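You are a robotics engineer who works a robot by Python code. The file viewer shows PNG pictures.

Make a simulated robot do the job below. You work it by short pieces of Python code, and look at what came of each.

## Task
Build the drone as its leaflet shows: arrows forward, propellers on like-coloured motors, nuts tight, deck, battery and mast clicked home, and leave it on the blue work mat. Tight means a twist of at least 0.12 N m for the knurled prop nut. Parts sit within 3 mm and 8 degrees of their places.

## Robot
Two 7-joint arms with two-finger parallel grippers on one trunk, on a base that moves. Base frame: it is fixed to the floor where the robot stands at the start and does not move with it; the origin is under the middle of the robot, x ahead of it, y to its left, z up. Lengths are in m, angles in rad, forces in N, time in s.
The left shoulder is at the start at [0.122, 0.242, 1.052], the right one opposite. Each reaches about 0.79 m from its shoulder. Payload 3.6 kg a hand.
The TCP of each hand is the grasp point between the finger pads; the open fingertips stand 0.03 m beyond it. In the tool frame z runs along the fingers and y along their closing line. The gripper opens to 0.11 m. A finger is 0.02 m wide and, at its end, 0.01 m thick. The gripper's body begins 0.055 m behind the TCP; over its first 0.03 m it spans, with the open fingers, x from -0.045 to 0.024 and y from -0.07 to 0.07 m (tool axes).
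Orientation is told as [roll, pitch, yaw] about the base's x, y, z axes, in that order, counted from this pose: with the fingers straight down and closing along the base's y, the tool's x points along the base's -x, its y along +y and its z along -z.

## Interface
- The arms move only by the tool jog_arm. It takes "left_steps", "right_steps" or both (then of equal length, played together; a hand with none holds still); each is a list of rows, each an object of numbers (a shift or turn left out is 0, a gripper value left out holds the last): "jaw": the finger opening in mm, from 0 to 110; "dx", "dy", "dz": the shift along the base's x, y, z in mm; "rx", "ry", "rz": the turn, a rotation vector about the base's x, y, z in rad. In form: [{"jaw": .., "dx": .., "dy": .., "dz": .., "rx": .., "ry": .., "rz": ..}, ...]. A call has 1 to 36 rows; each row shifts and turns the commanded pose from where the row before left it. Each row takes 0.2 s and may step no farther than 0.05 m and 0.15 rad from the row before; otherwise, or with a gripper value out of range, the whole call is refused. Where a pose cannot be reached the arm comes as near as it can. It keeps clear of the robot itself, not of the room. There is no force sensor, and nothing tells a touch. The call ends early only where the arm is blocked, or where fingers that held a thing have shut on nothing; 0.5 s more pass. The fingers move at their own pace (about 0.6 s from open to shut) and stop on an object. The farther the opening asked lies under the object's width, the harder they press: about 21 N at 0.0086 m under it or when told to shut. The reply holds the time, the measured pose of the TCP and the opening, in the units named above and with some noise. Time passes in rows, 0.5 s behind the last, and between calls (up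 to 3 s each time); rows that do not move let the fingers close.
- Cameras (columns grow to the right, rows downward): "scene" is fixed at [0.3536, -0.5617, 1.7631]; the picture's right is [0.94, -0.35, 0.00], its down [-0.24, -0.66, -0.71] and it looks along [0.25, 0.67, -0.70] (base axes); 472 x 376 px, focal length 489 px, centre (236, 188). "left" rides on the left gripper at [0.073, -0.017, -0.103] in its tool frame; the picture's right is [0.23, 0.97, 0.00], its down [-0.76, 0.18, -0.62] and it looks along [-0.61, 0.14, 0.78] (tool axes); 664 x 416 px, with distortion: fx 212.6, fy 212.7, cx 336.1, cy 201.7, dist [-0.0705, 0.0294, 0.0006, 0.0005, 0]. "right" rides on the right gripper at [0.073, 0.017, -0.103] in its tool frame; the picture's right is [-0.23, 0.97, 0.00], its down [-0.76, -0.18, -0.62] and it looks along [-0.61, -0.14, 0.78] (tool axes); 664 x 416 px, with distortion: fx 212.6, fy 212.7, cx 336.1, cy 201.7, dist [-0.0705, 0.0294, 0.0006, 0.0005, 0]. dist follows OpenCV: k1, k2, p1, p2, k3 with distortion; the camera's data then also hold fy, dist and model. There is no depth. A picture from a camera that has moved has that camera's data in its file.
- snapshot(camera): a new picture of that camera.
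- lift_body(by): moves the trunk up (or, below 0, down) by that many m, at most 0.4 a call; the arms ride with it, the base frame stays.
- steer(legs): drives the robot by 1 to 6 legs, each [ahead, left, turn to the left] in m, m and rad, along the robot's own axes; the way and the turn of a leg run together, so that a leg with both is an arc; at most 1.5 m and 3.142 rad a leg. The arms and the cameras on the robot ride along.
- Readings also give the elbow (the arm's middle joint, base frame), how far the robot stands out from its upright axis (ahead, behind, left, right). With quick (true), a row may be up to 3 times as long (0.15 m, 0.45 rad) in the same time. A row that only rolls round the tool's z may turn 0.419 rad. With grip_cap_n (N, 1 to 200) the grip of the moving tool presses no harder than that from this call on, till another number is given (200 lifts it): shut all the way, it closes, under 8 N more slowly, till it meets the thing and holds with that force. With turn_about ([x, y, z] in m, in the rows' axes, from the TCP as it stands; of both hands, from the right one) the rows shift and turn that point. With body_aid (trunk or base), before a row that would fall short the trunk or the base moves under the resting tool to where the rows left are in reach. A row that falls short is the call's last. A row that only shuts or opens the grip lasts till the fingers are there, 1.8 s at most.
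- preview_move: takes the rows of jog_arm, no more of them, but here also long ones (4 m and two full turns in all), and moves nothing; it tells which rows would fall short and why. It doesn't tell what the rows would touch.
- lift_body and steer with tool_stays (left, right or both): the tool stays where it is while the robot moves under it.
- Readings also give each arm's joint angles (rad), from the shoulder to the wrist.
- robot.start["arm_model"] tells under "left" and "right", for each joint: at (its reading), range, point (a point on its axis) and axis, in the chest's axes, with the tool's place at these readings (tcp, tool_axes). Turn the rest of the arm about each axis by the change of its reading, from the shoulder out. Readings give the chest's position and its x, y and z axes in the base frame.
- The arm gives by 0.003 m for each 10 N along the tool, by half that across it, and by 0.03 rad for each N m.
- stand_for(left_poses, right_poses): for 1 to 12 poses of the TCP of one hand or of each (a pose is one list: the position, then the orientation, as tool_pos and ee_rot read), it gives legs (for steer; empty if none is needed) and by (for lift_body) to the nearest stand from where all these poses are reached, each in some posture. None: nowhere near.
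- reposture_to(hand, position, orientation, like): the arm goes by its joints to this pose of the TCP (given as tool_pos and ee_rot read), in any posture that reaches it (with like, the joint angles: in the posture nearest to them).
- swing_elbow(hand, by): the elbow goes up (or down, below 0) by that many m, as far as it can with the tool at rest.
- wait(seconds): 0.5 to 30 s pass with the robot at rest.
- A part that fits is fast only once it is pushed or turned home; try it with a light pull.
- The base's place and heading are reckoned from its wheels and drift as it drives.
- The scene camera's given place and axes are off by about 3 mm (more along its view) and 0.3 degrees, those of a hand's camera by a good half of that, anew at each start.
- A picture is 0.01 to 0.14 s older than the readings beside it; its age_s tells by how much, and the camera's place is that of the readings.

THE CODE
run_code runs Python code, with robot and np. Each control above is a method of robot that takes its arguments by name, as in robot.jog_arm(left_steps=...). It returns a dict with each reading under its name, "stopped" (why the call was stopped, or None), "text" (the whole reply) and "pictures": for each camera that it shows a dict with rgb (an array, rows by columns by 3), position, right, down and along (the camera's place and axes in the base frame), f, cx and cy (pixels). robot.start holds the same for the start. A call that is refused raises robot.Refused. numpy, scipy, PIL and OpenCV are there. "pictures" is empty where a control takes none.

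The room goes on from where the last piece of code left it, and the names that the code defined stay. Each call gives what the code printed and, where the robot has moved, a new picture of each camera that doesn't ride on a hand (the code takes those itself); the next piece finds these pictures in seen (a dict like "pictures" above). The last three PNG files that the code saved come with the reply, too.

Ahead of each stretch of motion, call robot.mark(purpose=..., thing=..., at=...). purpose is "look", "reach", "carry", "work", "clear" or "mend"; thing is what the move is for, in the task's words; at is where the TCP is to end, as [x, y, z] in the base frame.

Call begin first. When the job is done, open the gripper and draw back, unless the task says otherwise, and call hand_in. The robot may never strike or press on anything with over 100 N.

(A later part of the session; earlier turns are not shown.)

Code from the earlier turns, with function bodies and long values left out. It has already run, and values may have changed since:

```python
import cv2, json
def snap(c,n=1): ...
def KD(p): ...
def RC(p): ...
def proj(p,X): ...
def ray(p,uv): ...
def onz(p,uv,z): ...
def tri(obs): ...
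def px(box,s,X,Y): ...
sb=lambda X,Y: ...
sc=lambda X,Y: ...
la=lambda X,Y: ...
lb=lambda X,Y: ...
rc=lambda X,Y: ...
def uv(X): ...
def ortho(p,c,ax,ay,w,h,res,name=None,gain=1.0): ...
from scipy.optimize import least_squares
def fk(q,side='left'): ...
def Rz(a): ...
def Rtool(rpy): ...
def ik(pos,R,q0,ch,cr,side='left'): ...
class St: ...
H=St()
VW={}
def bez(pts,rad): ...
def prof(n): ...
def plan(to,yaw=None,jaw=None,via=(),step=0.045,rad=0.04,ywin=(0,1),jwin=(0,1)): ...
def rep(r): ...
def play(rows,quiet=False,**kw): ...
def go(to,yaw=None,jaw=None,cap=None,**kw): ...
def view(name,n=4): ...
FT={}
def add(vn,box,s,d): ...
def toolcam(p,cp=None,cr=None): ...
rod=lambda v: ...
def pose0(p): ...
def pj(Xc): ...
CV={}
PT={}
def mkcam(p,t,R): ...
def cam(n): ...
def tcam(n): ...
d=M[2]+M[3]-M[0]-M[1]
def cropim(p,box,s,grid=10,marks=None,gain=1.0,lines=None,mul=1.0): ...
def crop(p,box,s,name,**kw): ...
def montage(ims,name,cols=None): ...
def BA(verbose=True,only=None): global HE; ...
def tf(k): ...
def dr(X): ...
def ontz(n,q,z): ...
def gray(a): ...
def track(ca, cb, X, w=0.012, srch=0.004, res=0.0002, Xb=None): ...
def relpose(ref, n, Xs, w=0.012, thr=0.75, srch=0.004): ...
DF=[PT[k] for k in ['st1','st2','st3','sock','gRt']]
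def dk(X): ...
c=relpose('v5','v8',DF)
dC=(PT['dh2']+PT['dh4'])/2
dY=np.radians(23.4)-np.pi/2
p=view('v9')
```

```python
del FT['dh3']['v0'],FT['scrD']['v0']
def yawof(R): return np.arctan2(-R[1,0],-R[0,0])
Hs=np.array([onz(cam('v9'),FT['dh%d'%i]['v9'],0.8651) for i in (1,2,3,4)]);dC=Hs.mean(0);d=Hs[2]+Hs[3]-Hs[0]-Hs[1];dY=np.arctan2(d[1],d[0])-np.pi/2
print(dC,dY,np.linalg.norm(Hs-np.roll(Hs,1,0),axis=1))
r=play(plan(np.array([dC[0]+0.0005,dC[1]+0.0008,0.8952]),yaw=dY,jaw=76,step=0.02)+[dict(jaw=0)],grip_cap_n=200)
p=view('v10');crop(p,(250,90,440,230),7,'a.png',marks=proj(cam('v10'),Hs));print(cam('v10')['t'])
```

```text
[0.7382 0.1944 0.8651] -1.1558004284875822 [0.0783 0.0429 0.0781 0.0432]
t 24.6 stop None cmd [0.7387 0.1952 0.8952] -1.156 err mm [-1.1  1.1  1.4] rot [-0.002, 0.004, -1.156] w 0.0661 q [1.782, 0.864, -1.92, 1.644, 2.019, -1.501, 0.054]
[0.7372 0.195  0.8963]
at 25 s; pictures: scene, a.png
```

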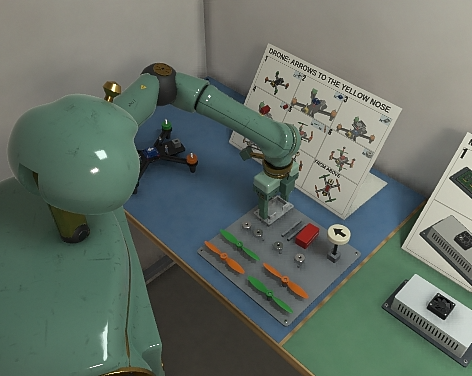

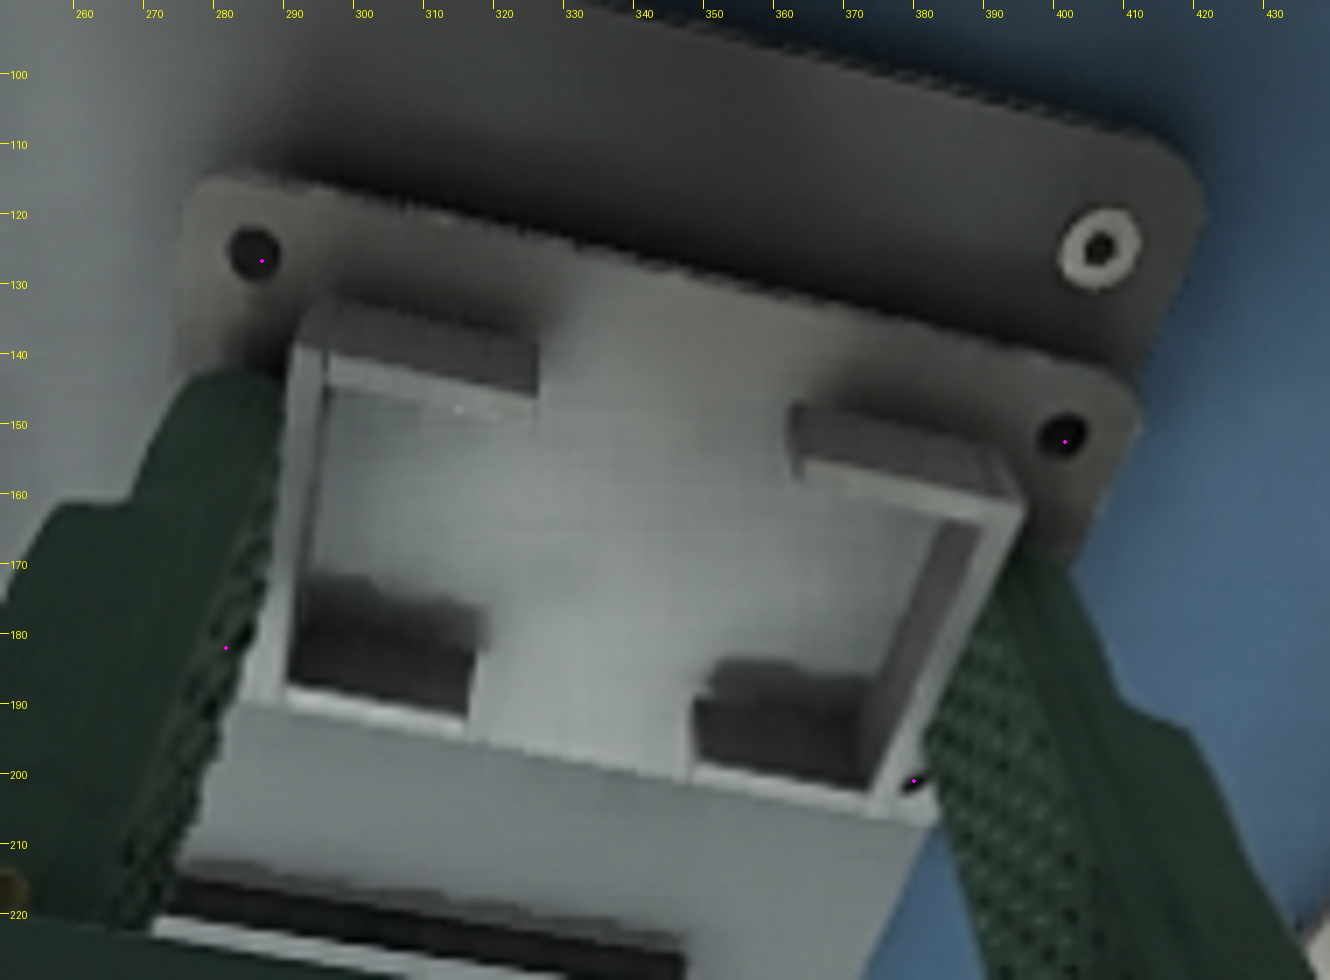

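```python
for k in ['st1','st2','st3','sp1','sp2','sp3','pin2','pin3','pin4','sock','gFt','gRt','oRt']: print(k,PT[k],dr(PT[k]))
DC2=(PT['st1']+PT['st3']+PT['sp1']+PT['sp3']+PT['pin2']+PT['pin4'])/6;print(DC2)
robot.mark(purpose='carry',thing='deck',at=[DC2[0],DC2[1],0.946])
r=go([DC2[0]+0.0005,DC2[1]+0.0012,0.974],yaw=-1.414,via=[[H.p[0],H.p[1],0.99],[DC2[0]+0.0005,DC2[1]+0.0012,1.01]],ywin=(0.1,0.85),rad=0.05)
p=view('v11');DF=[PT[k] for k in ['st2','st3','sock','gRt','y3']];c=relpose('v8','v11',DF)
crop(p,(230,80,440,230),7,'a.png',marks=proj(c,[PT[k] for k in ['st2','st3','sp2','sp3','sock']]),gain=1.3)
```

```text
st1 [0.4605 0.4607 0.9098] [-0.0375 -0.0208  0.9098]
st2 [0.4536 0.5029 0.9098] [-0.0377  0.0219  0.9098]
st3 [0.5299 0.5151 0.9101] [0.0396 0.0221 0.9101]
sp1 [0.4601 0.4599 0.9155] [-0.038  -0.0215  0.9155]
Traceback (most recent call last):
  File "code31", line 2, in <module>
    for k in ['st1','st2','st3','sp1','sp2','sp3','pin2','pin3','pin4','sock','gFt','gRt','oRt']: print(k,PT[k],dr(PT[k]))
                                                                                                          ~~^^^
KeyError: 'sp2'
at 25 s; pictures: none, as the robot has not moved
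```

```python
for k in ['sp3','pin2','pin3','pin4','sock','gFt','gRt','oRt']: print(k,PT[k],dr(PT[k]))
DC2=(PT['st1']+PT['st3']+PT['sp1']+PT['sp3']+PT['pin2']+PT['pin4'])/6;print(DC2)
robot.mark(purpose='carry',thing='deck',at=[DC2[0],DC2[1],0.946])
r=go([DC2[0]+0.0005,DC2[1]+0.0012,0.974],yaw=-1.414,via=[[H.p[0],H.p[1],0.99],[DC2[0]+0.0005,DC2[1]+0.0012,1.01]],ywin=(0.1,0.85),rad=0.05)
p=view('v11');DF=[PT[k] for k in ['st2','st3','sock','gRt','y3']];c=relpose('v8','v11',DF)
crop(p,(230,80,440,230),7,'a.png',marks=proj(c,[PT[k] for k in ['st2','st3','sp3','sock']]),gain=1.3)
```

```text
sp3 [0.5312 0.5144 0.9145] [0.0407 0.0212 0.9145]
pin2 [0.478  0.5004 0.8972] [-0.0141  0.0156  0.8972]
pin3 [0.5078 0.5051 0.8969] [0.0162 0.0157 0.8969]
pin4 [0.5128 0.4751 0.8969] [ 0.0164 -0.0147  0.8969]
sock [0.5727 0.4997 0.9004] [0.0794 0.0002 0.9004]
gFt [0.4246 0.3905 0.9193] [-0.0839 -0.0845  0.9193]
gRt [0.5666 0.5852 0.9171] [0.0868 0.0856 0.9171]
oRt [0.5925 0.4171 0.9175] [ 0.086  -0.0845  0.9175]
[0.4954 0.4876 0.9073]
t 27.7 stop None cmd [0.4959 0.4888 0.974 ] -1.414 err mm [-1.  -1.1  1.7] rot [0.001, 0.003, -1.414] w 0.0661 q [2.25, 1.99, -1.916, 1.916, 2.197, -2.203, -0.686]
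v11 vis t [0.496  0.4864 0.9753] t-cmd [ 0.1 -2.4  1.3] vis-read [ 1.2 -0.6 -0.5 -0.  -0.1  0.9] score [0.66, 0.94, 0.99, 0.97, 1.0] rms 0.04000000000000001
at 28 s; pictures: scene, a.png
```

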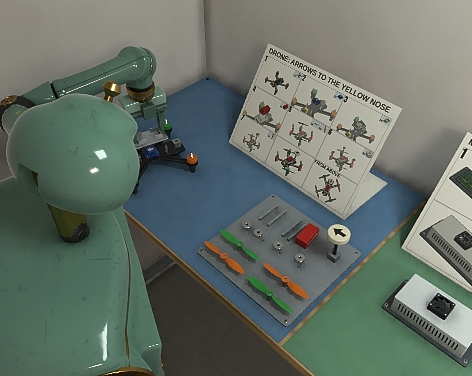

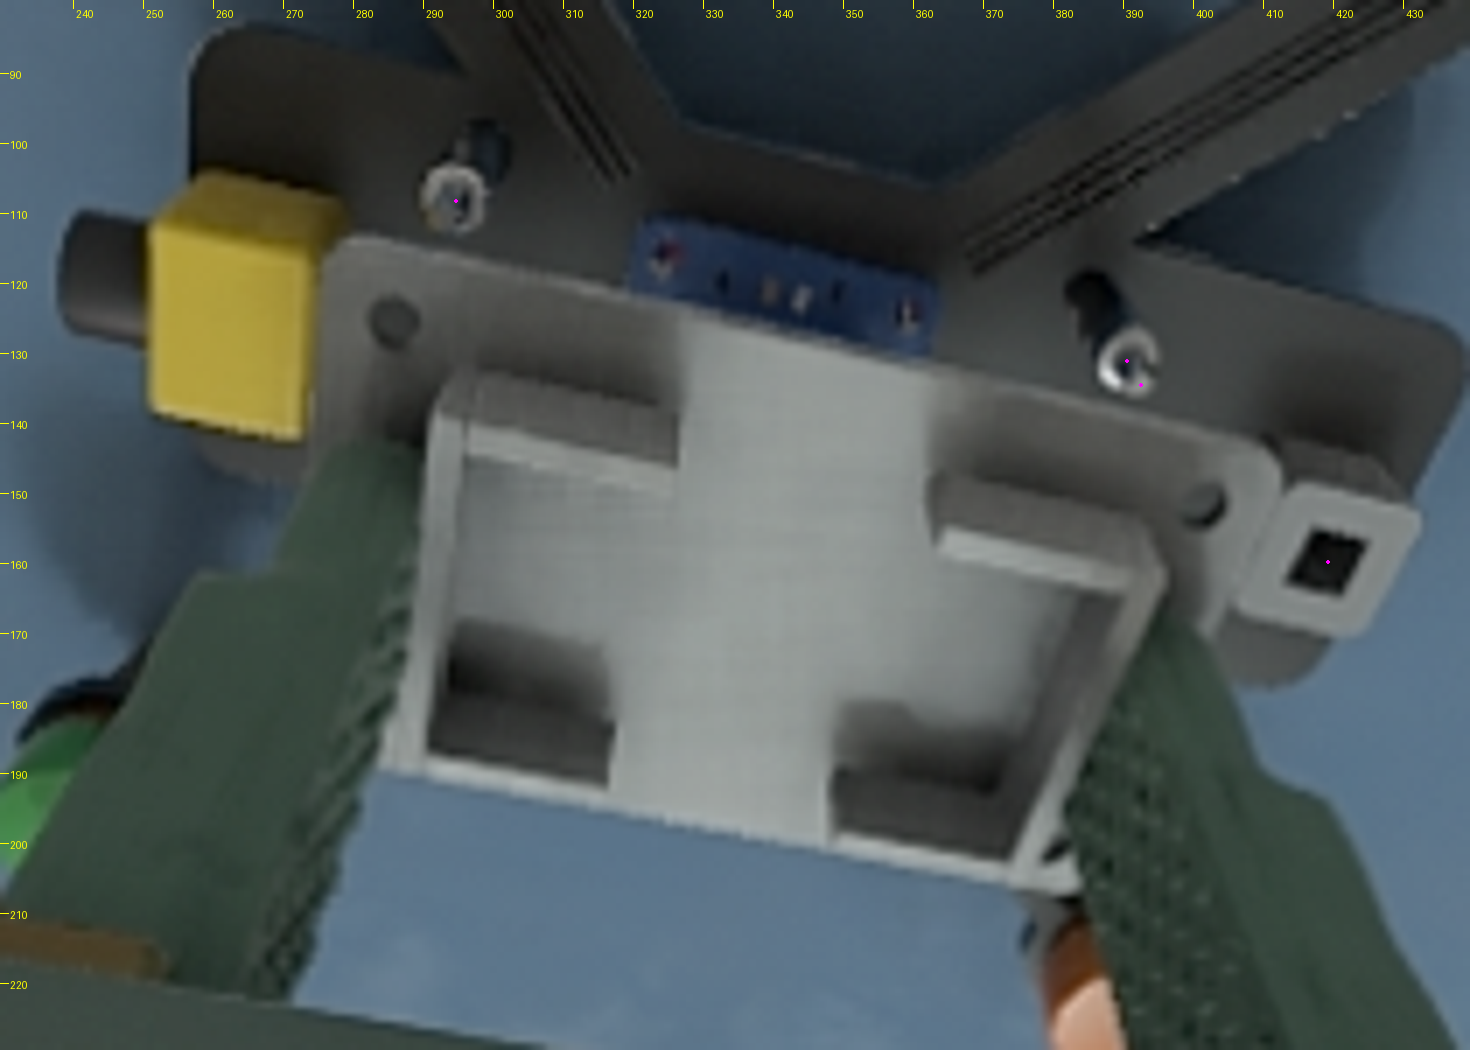

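```python
CV['v11']=c
for z in (0.0305,0.031,0.0315):
    h=np.array([ontz('v11',px((230,80),7,*q),z) for q in [(394,323),(1202,505)]]);print(z,h.mean(0),h[1]-h[0])
for z in (0.0645,0.0655,0.0665):
    h=np.array([ontz('v11',px((230,80),7,*q),z) for q in [(455,199),(1128,361)]]);print(z,h.mean(0),h[1]-h[0])
print([(X-c['t'])@c['R'] for X in (PT['st2'],PT['st3'],DC2)],c['R'][:,2])
```

```text
0.0305 [ 0.0213 -0.0001  0.0305] [0.0002 0.0779 0.    ]
0.031 [ 0.0211 -0.0001  0.031 ] [0.0002 0.0782 0.    ]
0.0315 [ 0.0209 -0.      0.0315] [0.0002 0.0785 0.    ]
0.0645 [ 0.0231 -0.0007  0.0645] [-0.0001  0.0771  0.    ]
0.0655 [ 0.0228 -0.0006  0.0655] [-0.0001  0.0776  0.    ]
0.0665 [ 0.0225 -0.0005  0.0665] [-0.0001  0.078   0.    ]
[array([ 0.0227, -0.0393,  0.0656]), array([0.0228, 0.038 , 0.0654]), array([ 0.001 , -0.0004,  0.068 ])] [ 0.0004  0.0035 -1.    ]
at 28 s; pictures: none, as the robot has not moved
```

```python
r=go(H.p+[-0.0007,0.0015,-0.0225],step=0.012)
p=view('v12');DF=[PT[k] for k in ['sock','gRt','y3','y4']];c=relpose('v11','v12',DF)
crop(p,(210,80,460,230),6,'a.png',marks=proj(c,[PT[k] for k in ['st2','st3','sock']]),gain=1.3)
```

```text
t 28.5 stop None cmd [0.4952 0.4903 0.9515] -1.414 err mm [-0.1  0.   1.4] rot [0.001, 0.003, -1.412] w 0.0661 q [2.269, 2.007, -1.991, 1.904, 2.11, -2.117, -0.754]
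v12 vis t [0.495  0.4886 0.9532] t-cmd [-0.2 -1.7  1.7] vis-read [-0.8 -0.5  0.6  0.1  0.1 -1. ] score [0.99, 0.96, 0.97, 0.98] rms 0.16000000000000003
at 28 s; pictures: scene, a.png
```

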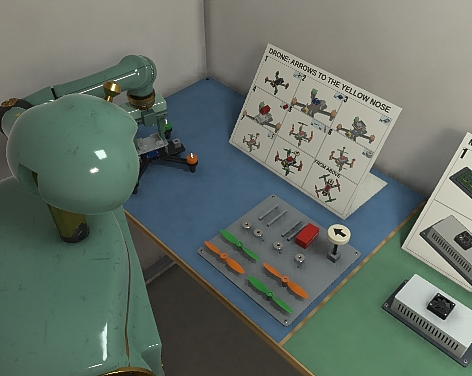

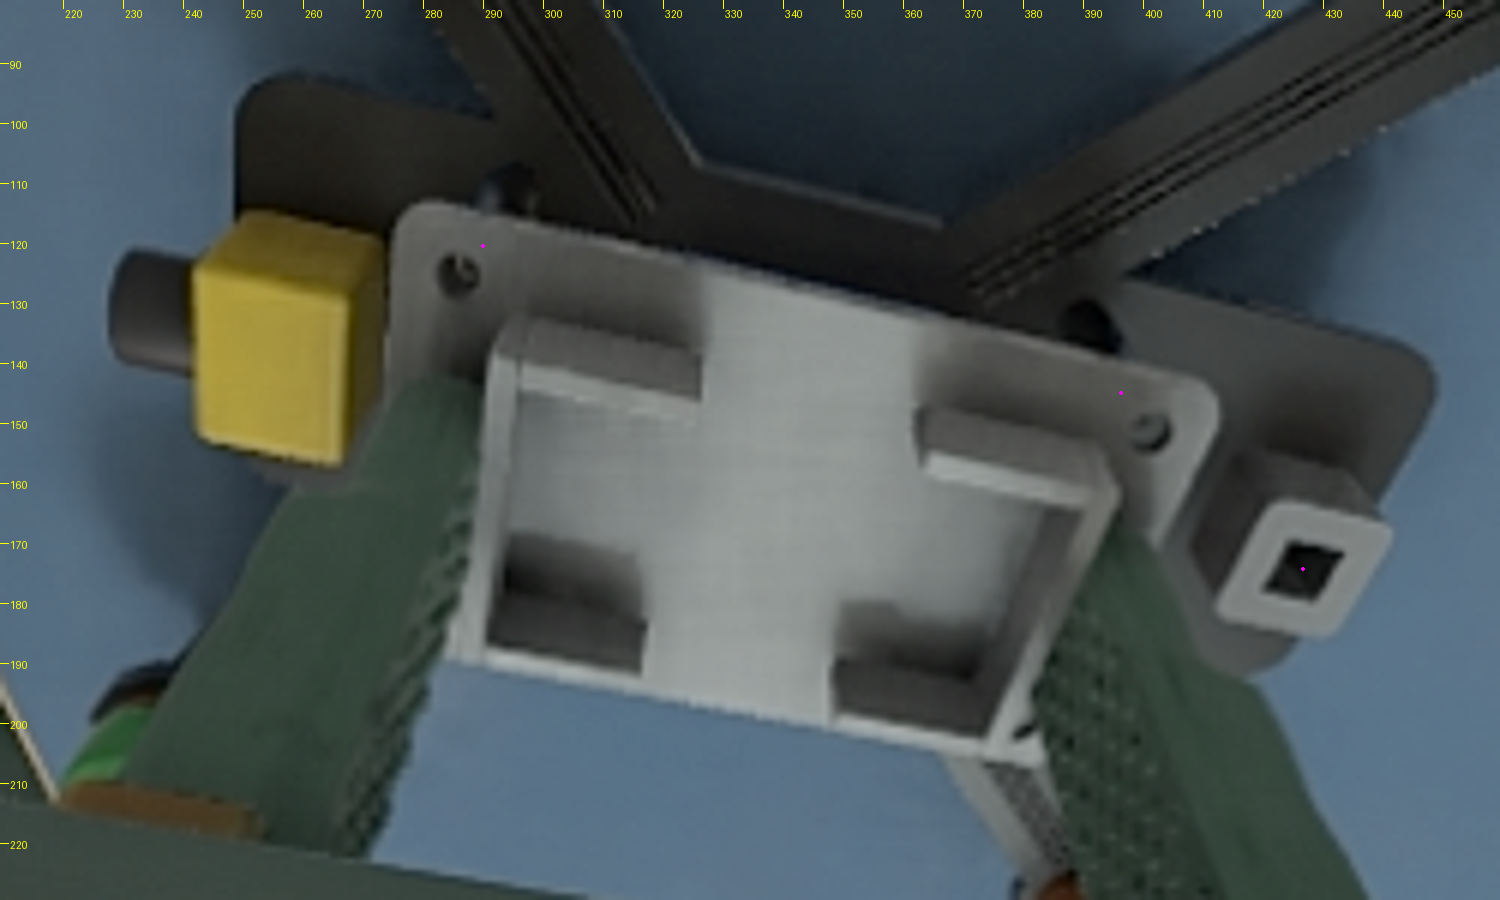

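```python
CV['v12']=c
robot.mark(purpose='work',thing='deck',at=[0.4953,0.49,0.940])
r=play([dict(dx=0.15,dy=-0.35,dz=-2),dict(dz=-3),dict(dz=-3),dict(dz=-2)])
p=view('v13');c=relpose('v12','v13',DF)
crop(p,(210,80,460,230),6,'a.png',marks=proj(c,[PT[k] for k in ['st2','st3','sock']]),gain=1.3)
```

```text
t 29.6 stop None cmd [0.4954 0.4899 0.9415] -1.414 err mm [-0.7 -1.2  0.8] rot [0.002, 0.003, -1.414] w 0.0661 q [2.295, 2.019, -2.03, 1.908, 2.079, -2.098, -0.768]
v13 vis t [0.4949 0.4876 0.9438] t-cmd [-0.4 -2.3  2.3] vis-read [ 0.2 -0.   1.2  0.   0.1 -1.2] score [0.99, 0.98, 0.99, 0.99] rms 0.1
at 30 s; pictures: scene, a.png
```

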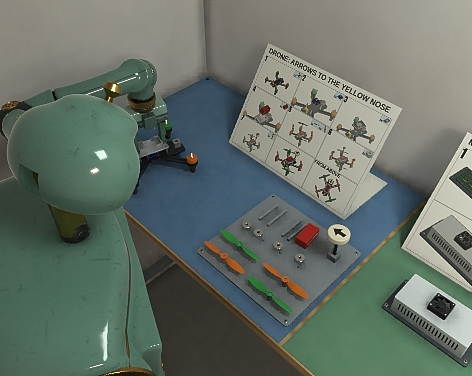

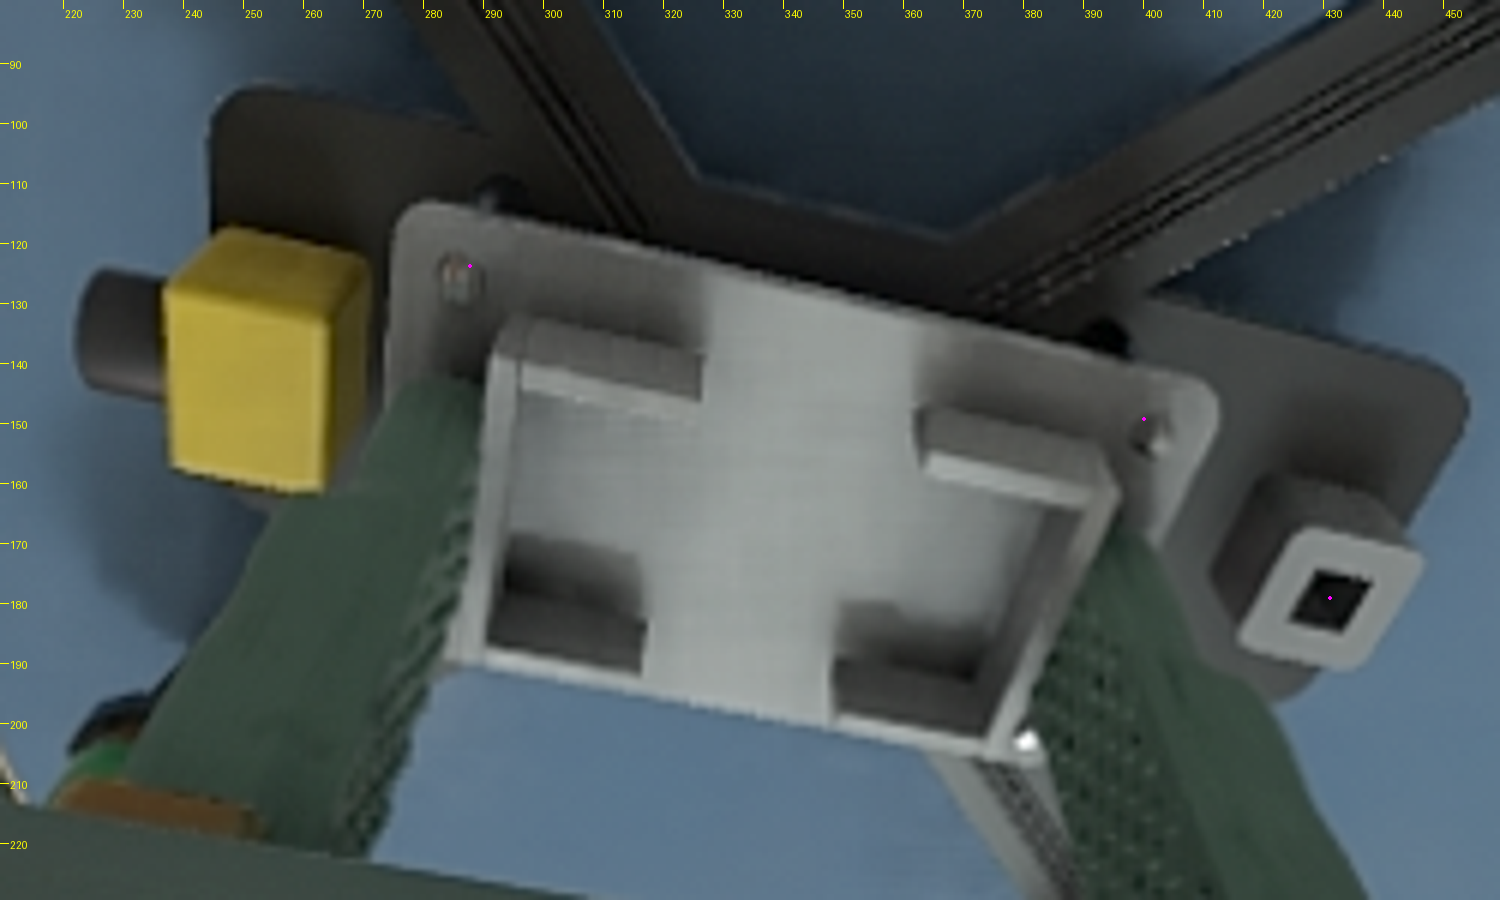

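```python
CV['v13']=c
r=play([dict(dz=-2),dict(dz=-2),dict(dz=-2)])
p=view('v14');c=relpose('v13','v14',DF)
crop(p,(210,80,460,230),6,'a.png',marks=proj(c,[PT[k] for k in ['st2','st3','sock']]),gain=1.3)
```

```text
t 30.4 stop None cmd [0.4954 0.4899 0.9355] -1.414 err mm [-0.5 -1.4  6.9] rot [0.001, 0.001, -1.412] w 0.0661 q [2.293, 2.014, -2.037, 1.897, 2.077, -2.089, -0.775]
v14 vis t [0.4954 0.4878 0.943 ] t-cmd [ 0.1 -2.2  7.5] vis-read [ 0.4  0.2 -0.1  0.1  0.1 -2.7] score [0.99, 0.98, 1.0, 0.99] rms 0.13999999999999999
at 30 s; pictures: scene, a.png
```

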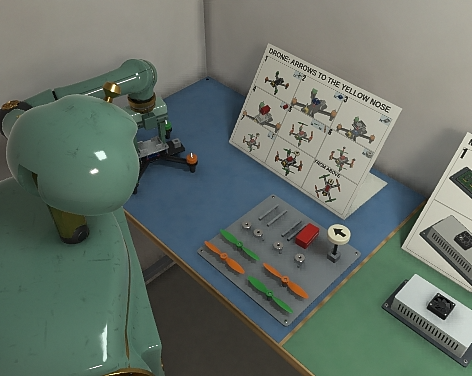

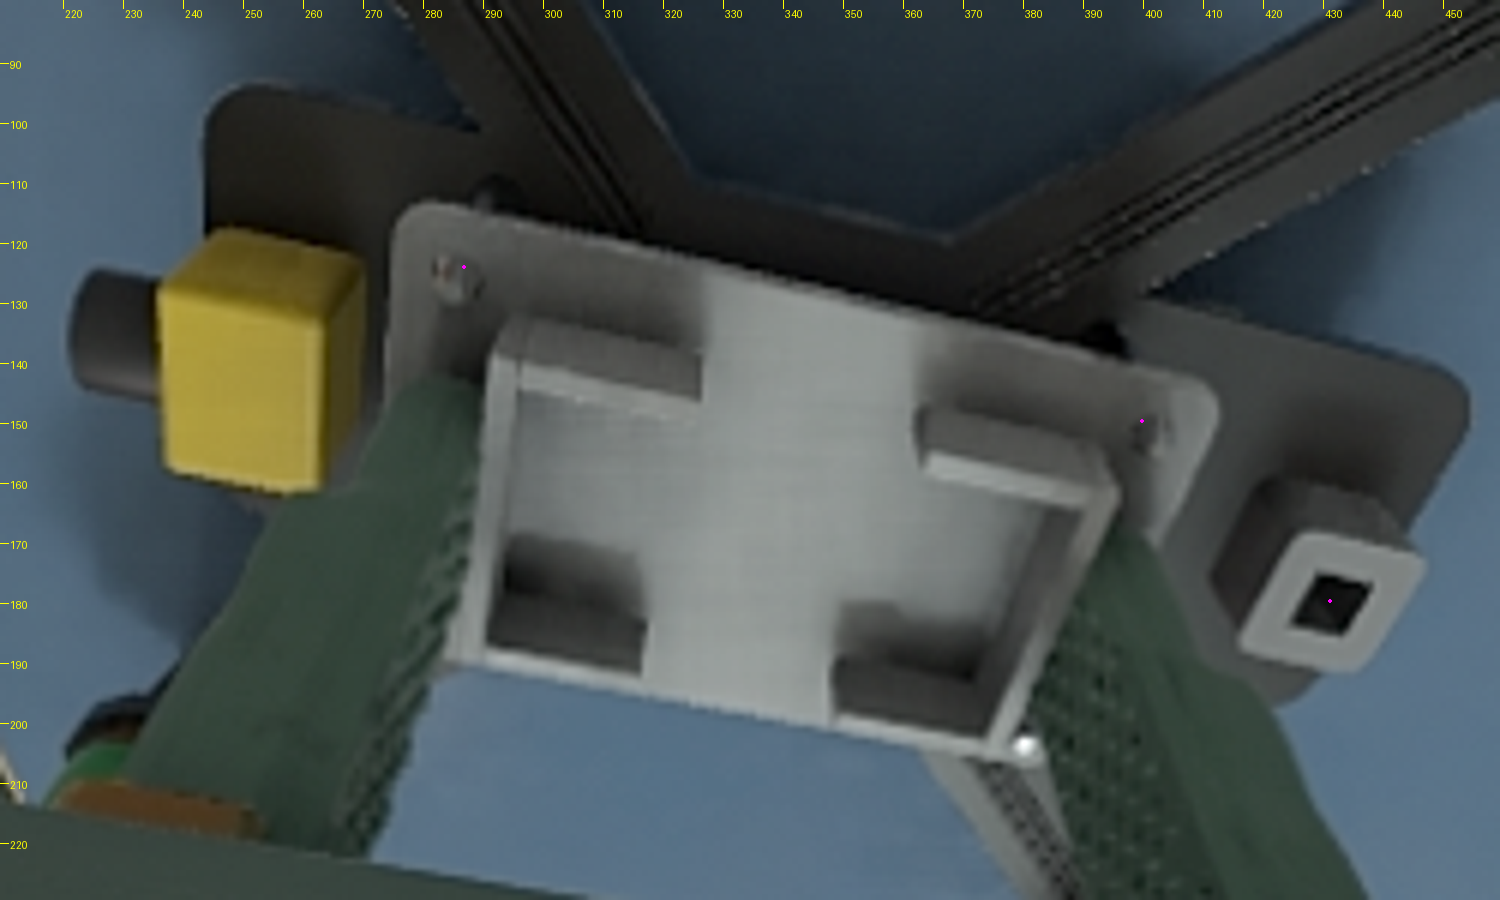

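```python
CV['v14']=c
r=play([dict(dz=4),dict(dz=4),dict(dz=2.5)])
p=view('v15');c=relpose('v14','v15',DF,srch=0.007)
crop(p,(210,80,460,230),6,'a.png',gain=1.3);print(pose0(p)[0])
```

```text
t 31.3 stop None cmd [0.4954 0.4899 0.946 ] -1.414 err mm [-1.5  0.5 -1. ] rot [0.001, 0.001, -1.414] w 0.0661 q [2.278, 2.014, -2.014, 1.904, 2.091, -2.1, -0.766]
v15 vis t [0.4955 0.4878 0.9431] t-cmd [ 0.1 -2.1 -2.9] vis-read [ 1.2 -1.4 -1.7  0.   0.  -1.4] score [1.0, 0.98, 1.0, 1.0] rms 0.04000000000000001
[0.4943 0.4892 0.9448]
at 31 s; pictures: scene, a.png
```

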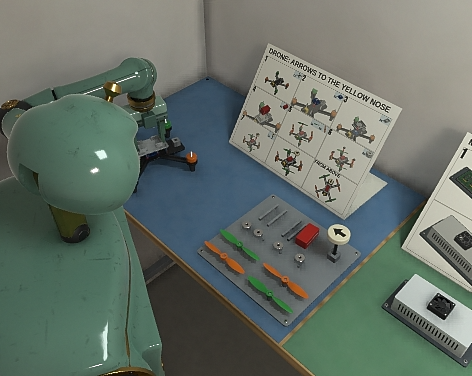

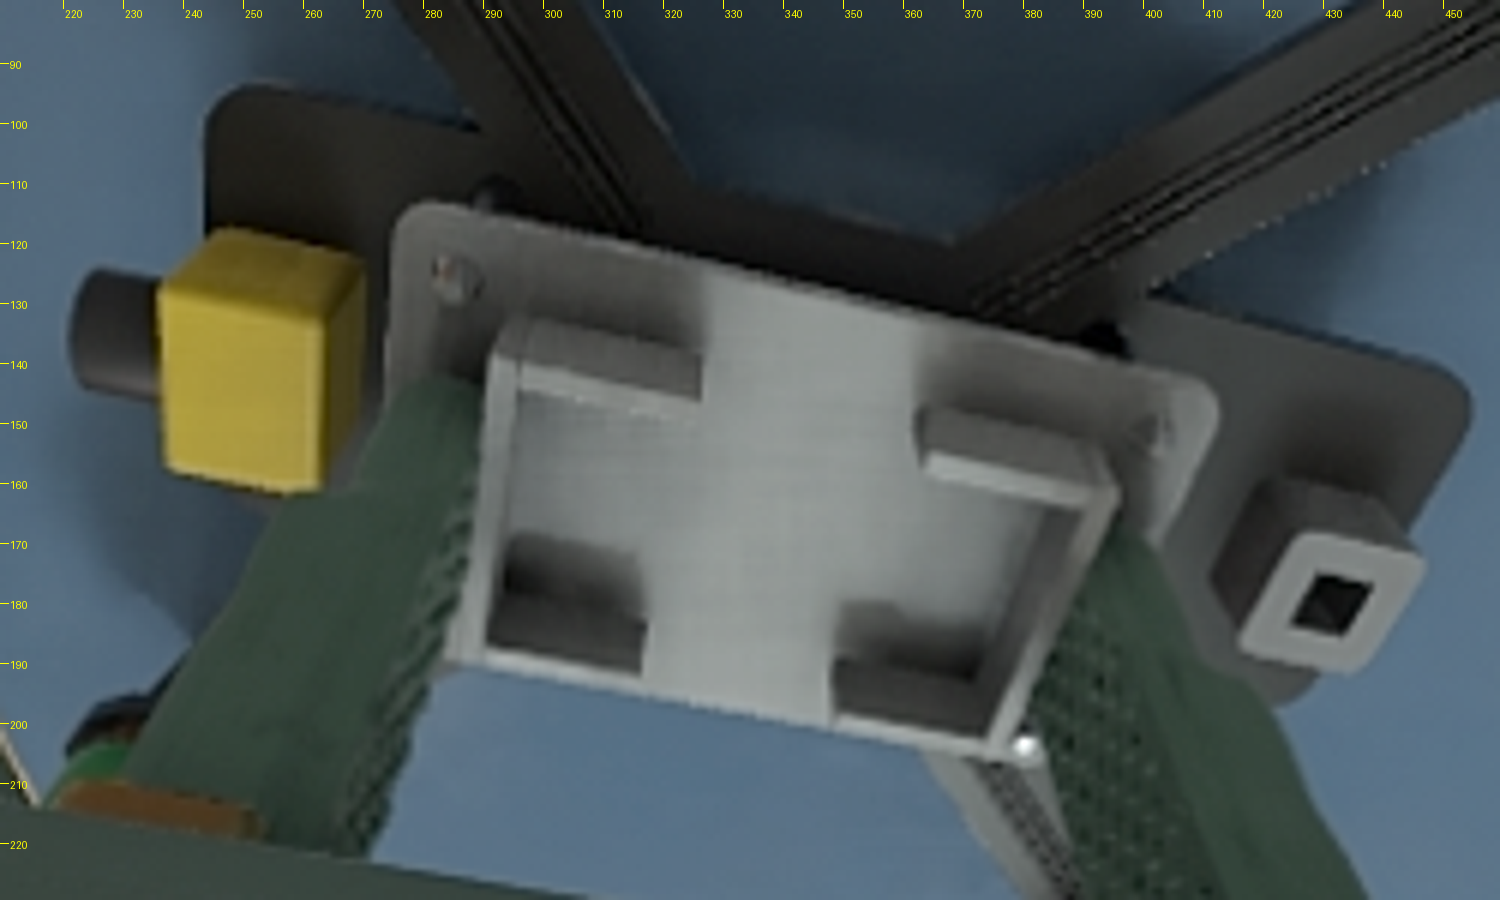

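```python
B=np.array([onz(cam('v1'),px((170,50),7,*q),0.8785) for q in [(787,578),(968,566),(1016,883),(852,893)]]);bC=B.mean(0);d=B[2]+B[3]-B[0]-B[1];bY=np.arctan2(d[1],d[0]);print(bC,bY,np.linalg.norm(B-np.roll(B,1,0),axis=1))
assert abs(bY-0.53)<0.08 and np.linalg.norm(bC[:2]-[0.777,0.086])<0.006
robot.mark(purpose='clear',thing='deck',at=[0.4954,0.4899,0.99])
r=play([dict(dz=-2.5),dict(dz=-2),dict(jaw=76),dict(dz=12,jaw=78),dict(dz=22),dict(dz=16)])
p=view('v16');c=relpose('v11','v16',DF);CV['v16r']=c
crop(p,(240,70,440,210),7,'a.png',gain=1.3)
robot.mark(purpose='reach',thing='battery',at=[bC[0],bC[1],0.897])
r=go([bC[0]+0.0003,bC[1]+0.001,0.93],yaw=bY+0.005,jaw=42,via=[[0.53,0.45,1.01],[bC[0],bC[1]+0.001,0.995]],ywin=(0,0.85),jwin=(0.05,0.7))
p=view('v17');crop(p,(0,0,664,416),2,'b.png',grid=50,gain=1.2);crop(p,(250,80,440,230),7,'c.png',marks=proj(cam('v17'),B))
```

```text
[0.7763 0.0854 0.8785] 0.5271225605895759 [0.0585 0.0289 0.0582 0.03  ]
t 33.1 stop None cmd [0.4954 0.4899 0.9915] -1.414 err mm [-0.3 -1.2  0.9] rot [0.001, 0.003, -1.412] w 0.079 q [2.217, 1.977, -1.848, 1.913, 2.258, -2.255, -0.653]
v16 vis t [0.4959 0.4869 0.9928] t-cmd [ 0.5 -3.   1.3] vis-read [ 1.1 -0.7  0.5  0.  -0.  -3.3] score [1.0, 0.97, 0.99, 0.99] rms 0.08000000000000002
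t 37.0 stop None cmd [0.7766 0.0864 0.93  ] 0.532 err mm [-0.3 -1.1  1.1] rot [0.002, 0.004, 0.533] w 0.0422 q [1.857, 0.538, -1.937, 1.464, 2.166, -1.531, 1.868]
at 37 s; pictures: scene, a.png, b.png, c.png
```

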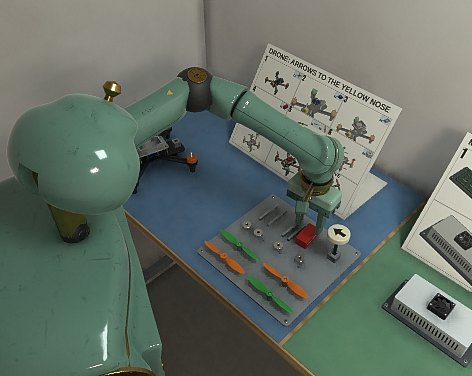

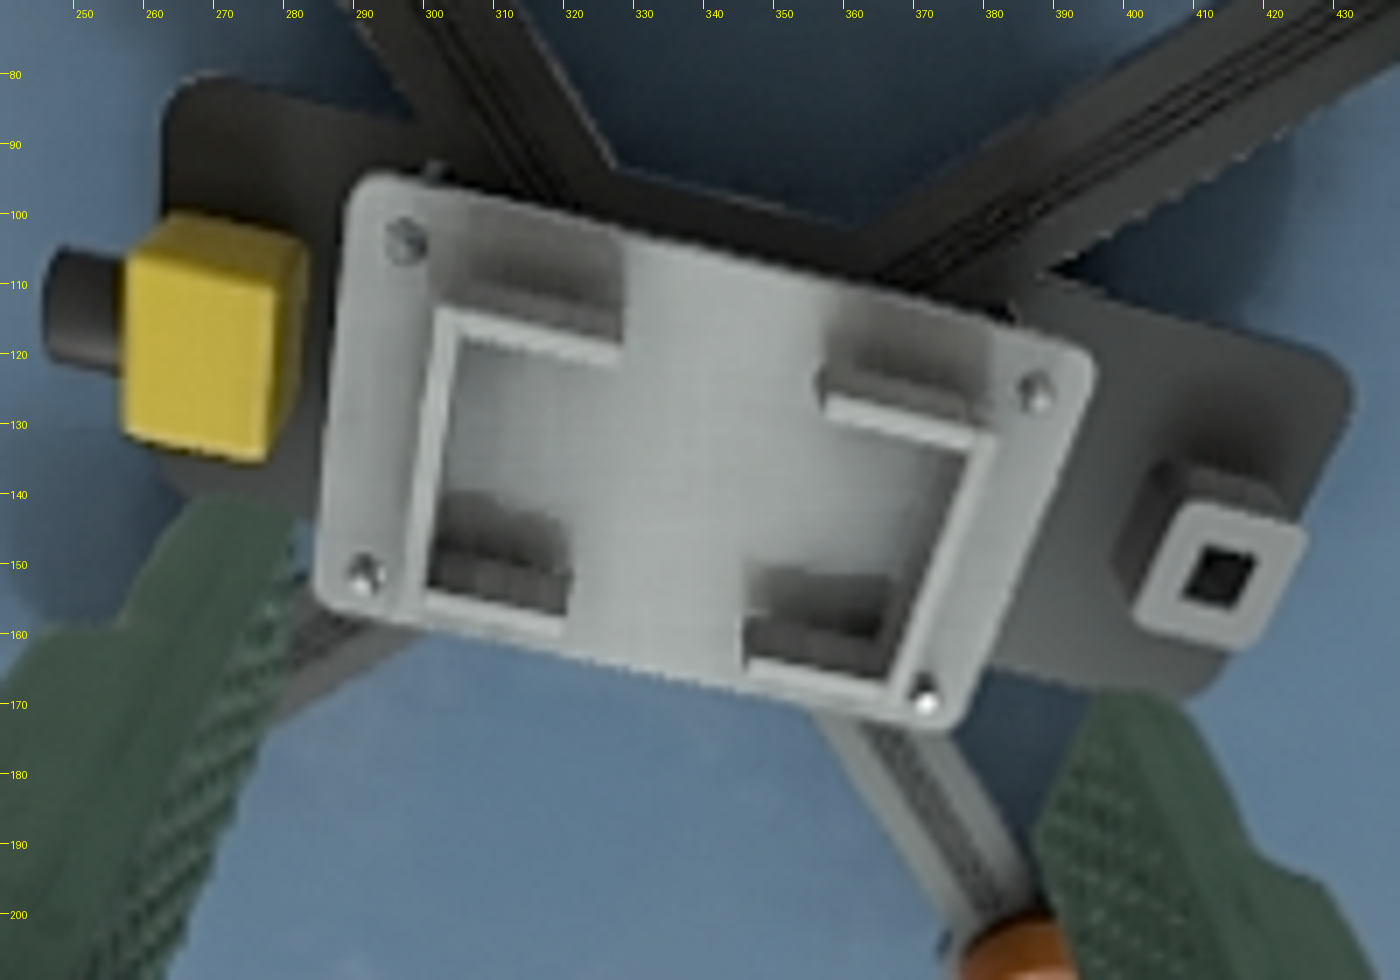

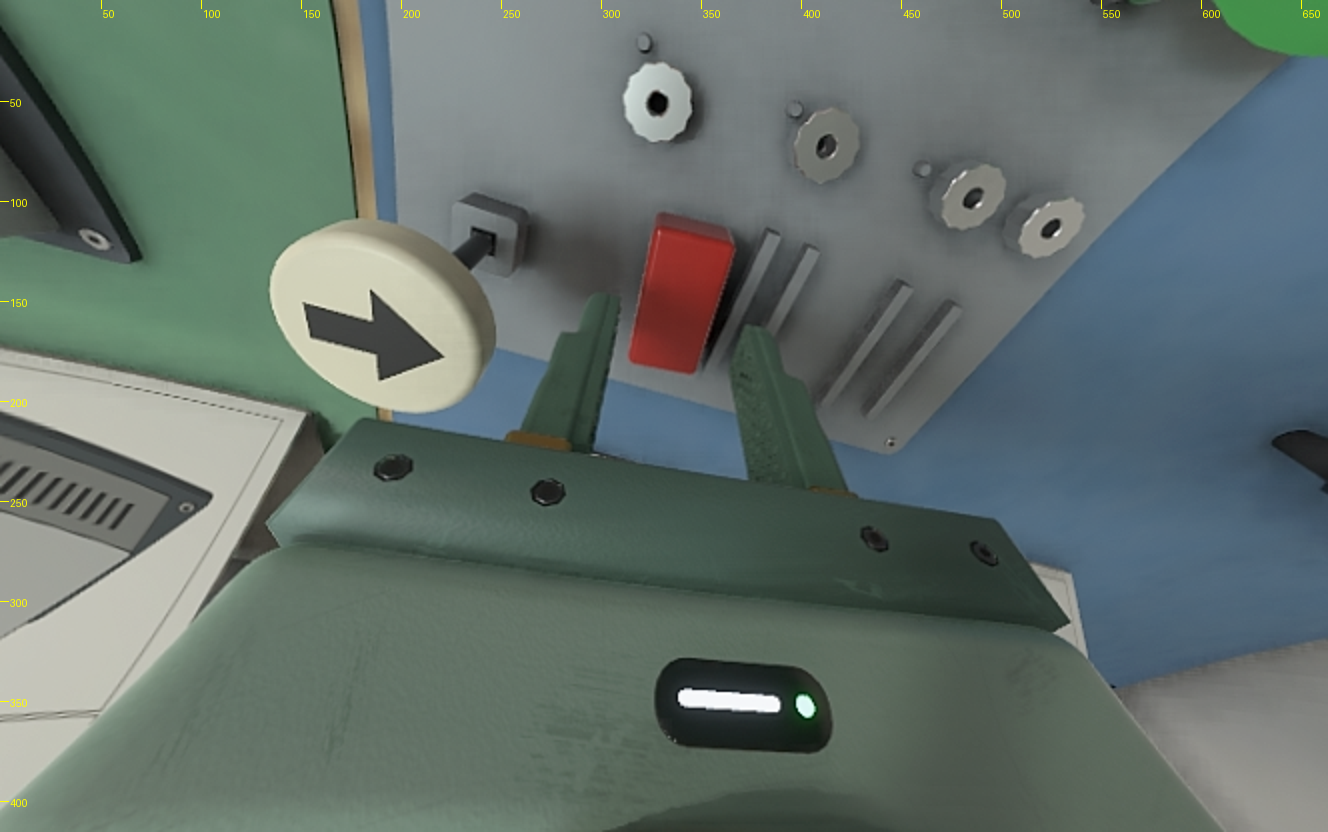

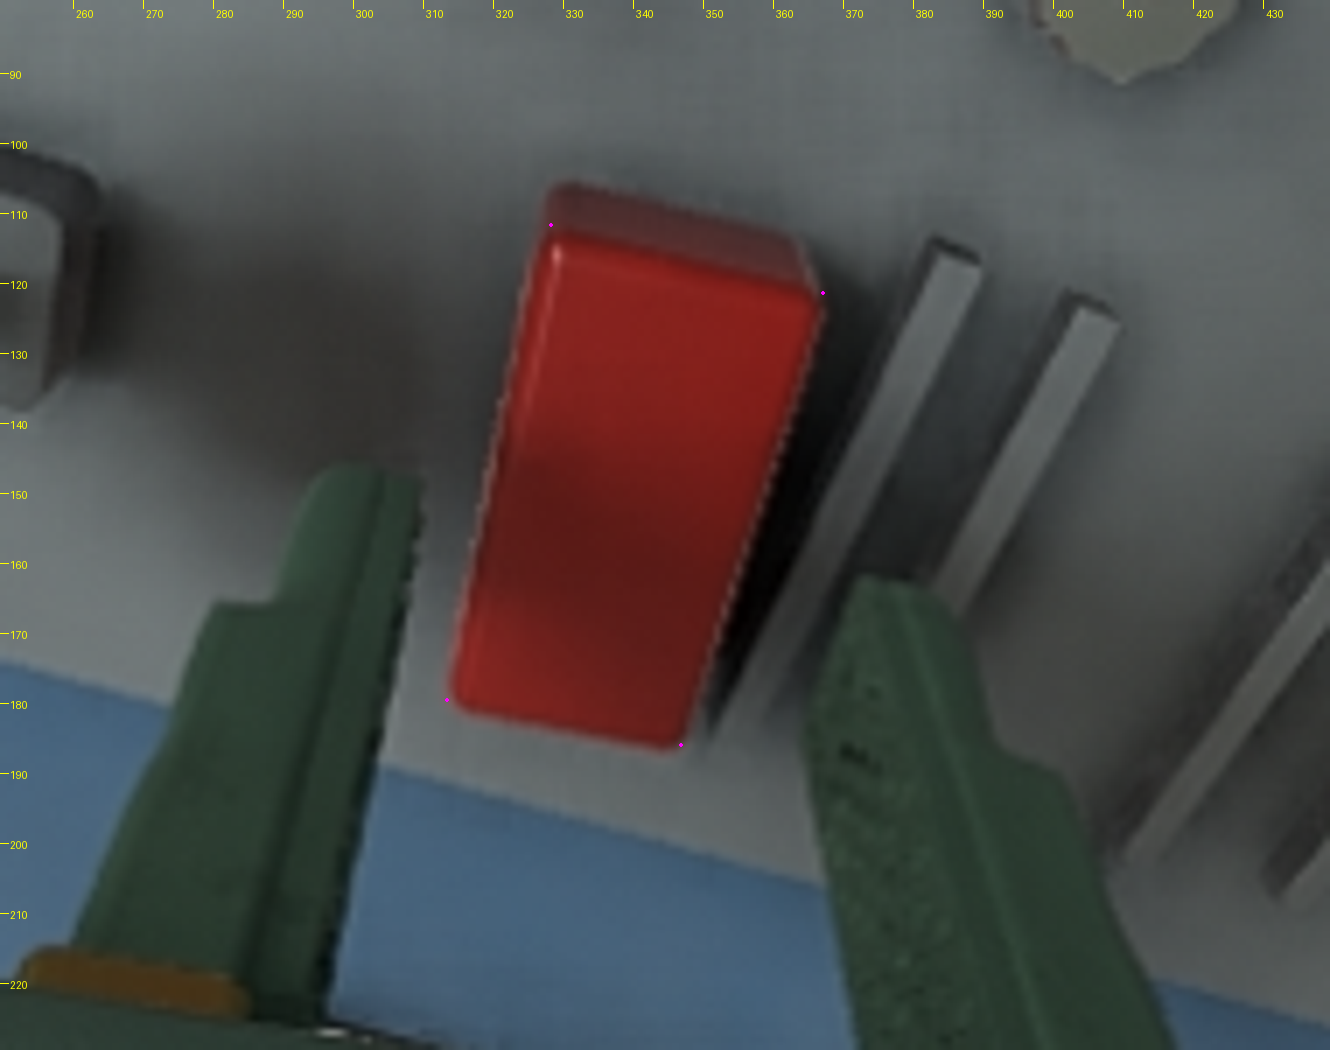

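```python
from scipy.spatial import ConvexHull
def contour(p,fn,box,lvl=None,up=4):
    x0,y0,x1,y1=box;a=p['rgb'][y0:y1,x0:x1].astype(np.float32);m=fn(a)
    m=cv2.resize(m,None,fx=up,fy=up,interpolation=cv2.INTER_CUBIC)
    if lvl is None: lvl=0.5*(np.percentile(m,90)+np.percentile(m,10))
    cs,_=cv2.findContours((m>lvl).astype(np.uint8),cv2.RETR_EXTERNAL,cv2.CHAIN_APPROX_NONE)
    c=max(cs,key=cv2.contourArea)[:,0].astype(float)
    return (c[::3]+.5)/up-.5+[x0,y0]
def hulld(P2,Q):
    h=ConvexHull(P2).equations;return (Q@h[:,:2].T+h[:,2]).max(1)
SPH=np.array([[np.cos(a)*np.cos(b),np.sin(a)*np.cos(b),np.sin(b)] for a in np.arange(16)*np.pi/8 for b in np.linspace(-1.5708,1.5708,9)])
def rbox(L,W,Hh,r): 
    C=np.array([[i*(L/2-r),j*(W/2-r),k*(Hh/2-r)] for i in(-1,1) for j in(-1,1) for k in(-1,1)]);return (C[:,None]+r*SPH[None]).reshape(-1,3)
def pjc(c,X): return pj((np.atleast_2d(X)-c['position'])@np.array([c['right'],c['down'],c['along']]).T)
redf=lambda a:(a[...,0]-a[...,1])/(a[...,0]+8)
add('v17',(0,0),2,{'n4':(657.5,103),'n3':(826.5,146),'n2':(973.5,198),'n1':(1051,228.5),'mtip':(445,356.5),'mw1':(369.5,288.5),'mw2':(379.5,381.5),'mt1':(303,302),'mt2':(309,337)})
BA(only=2)
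CB={'v1':contour(VW['v1'],redf,(275,115,325,185),0.33),'v17':contour(VW['v17'],redf,(305,95,375,195),0.33)}
def f(x):
    x=x/1000;X=rbox(x[3],x[4],x[5],0.0017)@Rz(x[2]).T+[x[0],x[1],x[6]+x[5]/2]
    return np.r_[np.concatenate([hulld(pjc(cam(v),X),Q) for v,Q in CB.items()]),(x[6]-0.855)/0.0005]
s=least_squares(f,np.array([bC[0],bC[1],bY,.06,.03,.024,.855])*1000,loss='soft_l1',f_scale=0.3);print(s.x,np.abs(s.fun).mean());BT=s.x/1000
c=cam('v17');print(c['t'],yawof(c['R']))
for k in ['mtip','mw1','mw2','mt1','mt2','n1','n2','n3','n4']: print(k,PT[k],(PT[k]-c['t'])@c['R'])
print('disc edge',(onz(c,(239,172),0.945)-c['t'])@c['R'])
print('gold',tri([(tcam('v17'),(252.3,217.5)),(mkcam(VW['v9'],np.array([0,0.02125,0]),np.eye(3)),(192.5,207.5))]))
print('body',ontz('v17',(181,208.5),-0.055),ontz('v17',(497,259),-0.055))
```

```text
HE [-0.7745 -1.19   -0.028  -0.0659 -0.1542  2.2189] g [ 2.1161 -0.4702  0.0009]
v9 d [ 0.7 -0.2 -0.2  0.  -0.2  0. ] t-cmd [-1.1 -0.7  0.4] rms 0.11 []
v17 d [-0.3 -0.3 -0.1  0.1 -0.  -0.2] t-cmd [-0.5 -1.5  1.7] rms 0.09 []
[775.5501  84.9592 522.6706  56.8534  29.6596  22.6949 860.4673] 0.45086327737320164
[0.7761 0.0849 0.9317] 0.5322190852260036
mtip [0.8032 0.0293 0.9453] [ 0.0049 -0.0616 -0.0137]
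mw1 [0.7976 0.0084 0.9456] [ 0.0203 -0.0767 -0.014 ]
mw2 [0.8226 0.0198 0.9453] [-0.0071 -0.0797 -0.0137]
mt1 [ 0.8122 -0.0022  0.9452] [ 0.0131 -0.0933 -0.0136]
mt2 [0.8208 0.0018 0.9457] [ 0.0037 -0.0942 -0.0141]
n1 [0.6545 0.1692 0.8686] [0.0618 0.1343 0.0635]
n2 [0.6714 0.1363 0.8687] [0.064  0.0974 0.0633]
n3 [0.7004 0.0832 0.8689] [0.0659 0.0369 0.063 ]
n4 [0.7314 0.0334 0.8694] [ 0.0645 -0.0218  0.0624]
disc edge [ 0.0101 -0.0529 -0.0134]
gold (array([ 0.0141, -0.0364, -0.0463]), [array([-0. ,  0.1]), array([ 0. , -0.1])])
body [ 0.0218 -0.0553 -0.055 ] [ 0.022   0.0564 -0.055 ]
at 37 s; pictures: none, as the robot has not moved
```

```python
redf=lambda a:(a[...,0]-a[...,1])/(a[...,0]+60)
def edgefit(p,P2,n=80,rng=2.5,fn=None,keep=None):
    # strongest edge near the hull of projected model points
    h=ConvexHull(P2);Vv=P2[h.vertices];Vv=np.vstack([Vv,Vv[:1]]);s=np.r_[0,np.cumsum(np.linalg.norm(np.diff(Vv,axis=0),axis=1))]
    t=np.linspace(0,s[-1],n,endpoint=False);I=lambda t:np.c_[np.interp(t%s[-1],s,Vv[:,0]),np.interp(t%s[-1],s,Vv[:,1])]
    Q=I(t);Tn=I(t+.7)-I(t-.7);Tn/=np.linalg.norm(Tn,axis=1)[:,None];N=np.c_[Tn[:,1],-Tn[:,0]]
    if keep is not None: m=keep(Q,N);Q=Q[m];N=N[m]
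    return edges(p,Q,N,rng,fn)
def edges(p,Q,N,rng=2.5,fn=None):
    o=np.arange(-rng,rng+.01,0.1);G=(Q[:,None]+o[None,:,None]*N[:,None]).astype(np.float32)
    a=p['rgb'].astype(np.float32);a=a if fn is None else fn(a)
    sm=lambda G:cv2.remap(a,G[...,0],G[...,1],cv2.INTER_CUBIC).reshape(G.shape[0],G.shape[1],-1)
    g=np.linalg.norm(sm((G+0.6*N[:,None]).astype(np.float32))-sm((G-0.6*N[:,None]).astype(np.float32)),axis=2)
    w=np.clip(g-0.7*g.max(1)[:,None],0,None)*(np.abs(o[None]-o[g.argmax(1)][:,None])<1.2)
    return Q+((w*o).sum(1)/(w.sum(1)+1e-9))[:,None]*N,g.max(1)
def hl(P2): h=ConvexHull(P2);v=P2[h.vertices];return np.vstack([v,v[:1]])
bm=lambda x:rbox(x[3],x[4],x[5],0.0017)@Rz(x[2]).T+[x[0],x[1],x[6]+x[5]/2]
BT=np.array([bC[0],bC[1],bY,.06,.03,.024,.855])
for it in range(2):
    CB={v:edgefit(VW[v],pjc(cam(v),bm(BT)),fn=lambda a:a[...,0]-a[...,1])[0] for v in ['v1','v17']}
    CB['v0']=edgefit(VW['v0'],pjc(cam('v0'),bm(BT)),fn=lambda a:a[...,0]-a[...,1],keep=lambda Q,N:Q[:,1]<141)[0]
    s=least_squares(lambda x:np.r_[np.concatenate([hulld(pjc(cam(v),bm(x/1000)),Q) for v,Q in CB.items()]),(x[6]-855)/0.5],BT*1000,loss='soft_l1',f_scale=0.3);BT=s.x/1000;print(s.x,np.abs(s.fun).mean())
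montage([cropim(VW[v],b,8,marks=CB[v],lines=[hl(pjc(cam(v),bm(BT)))]) for v,b in [('v1',(265,100,335,200)),('v17',(305,95,375,195))]],'a.png')
```

```text
[776.3987  85.2069 526.9639  58.1197  29.4589  25.8409 855.064 ] 0.3562941487396384
[776.3667  85.183  526.2689  58.1186  29.3734  25.8926 855.0803] 0.3778511755681391
at 37 s; pictures: a.png
```

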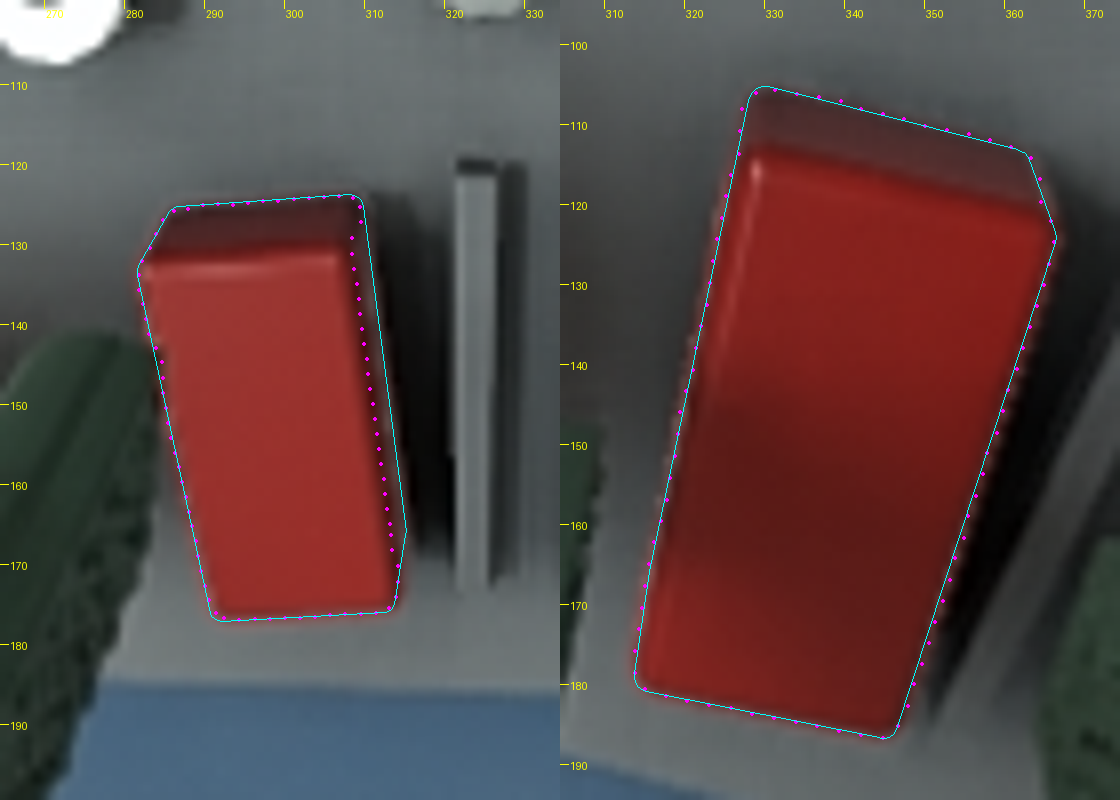

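```python
r=play(plan(np.array([H.p[0]+0.0003,H.p[1]+0.0002,0.8962]),yaw=0.527,jaw=39,step=0.02)+[dict(jaw=0)])
p=view('v18');c=relpose('v17','v18',[PT[k] for k in ['n1','n2','n3','n4','mtip']],w=0.016);CV['v18']=c
crop(p,(100,20,560,280),3,'a.png',lines=[hl(pjc(c,bm(BT)))],gain=1.3)
```

```text
t 38.2 stop None cmd [0.7769 0.0866 0.8962] 0.527 err mm [ 0.1 -1.1  0.2] rot [0.004, 0.001, 0.529] w 0.0303 q [1.785, 0.522, -1.941, 1.431, 2.1, -1.475, 1.841]
v18 vis t [0.7766 0.085  0.8979] t-cmd [-0.3 -1.5  1.7] vis-read [ 0.1  0.2  0.5 -0.1 -0.1  1.1] score [0.98, 0.97, 0.92, 0.99, 0.43] rms 0.06
at 38 s; pictures: scene, a.png
```

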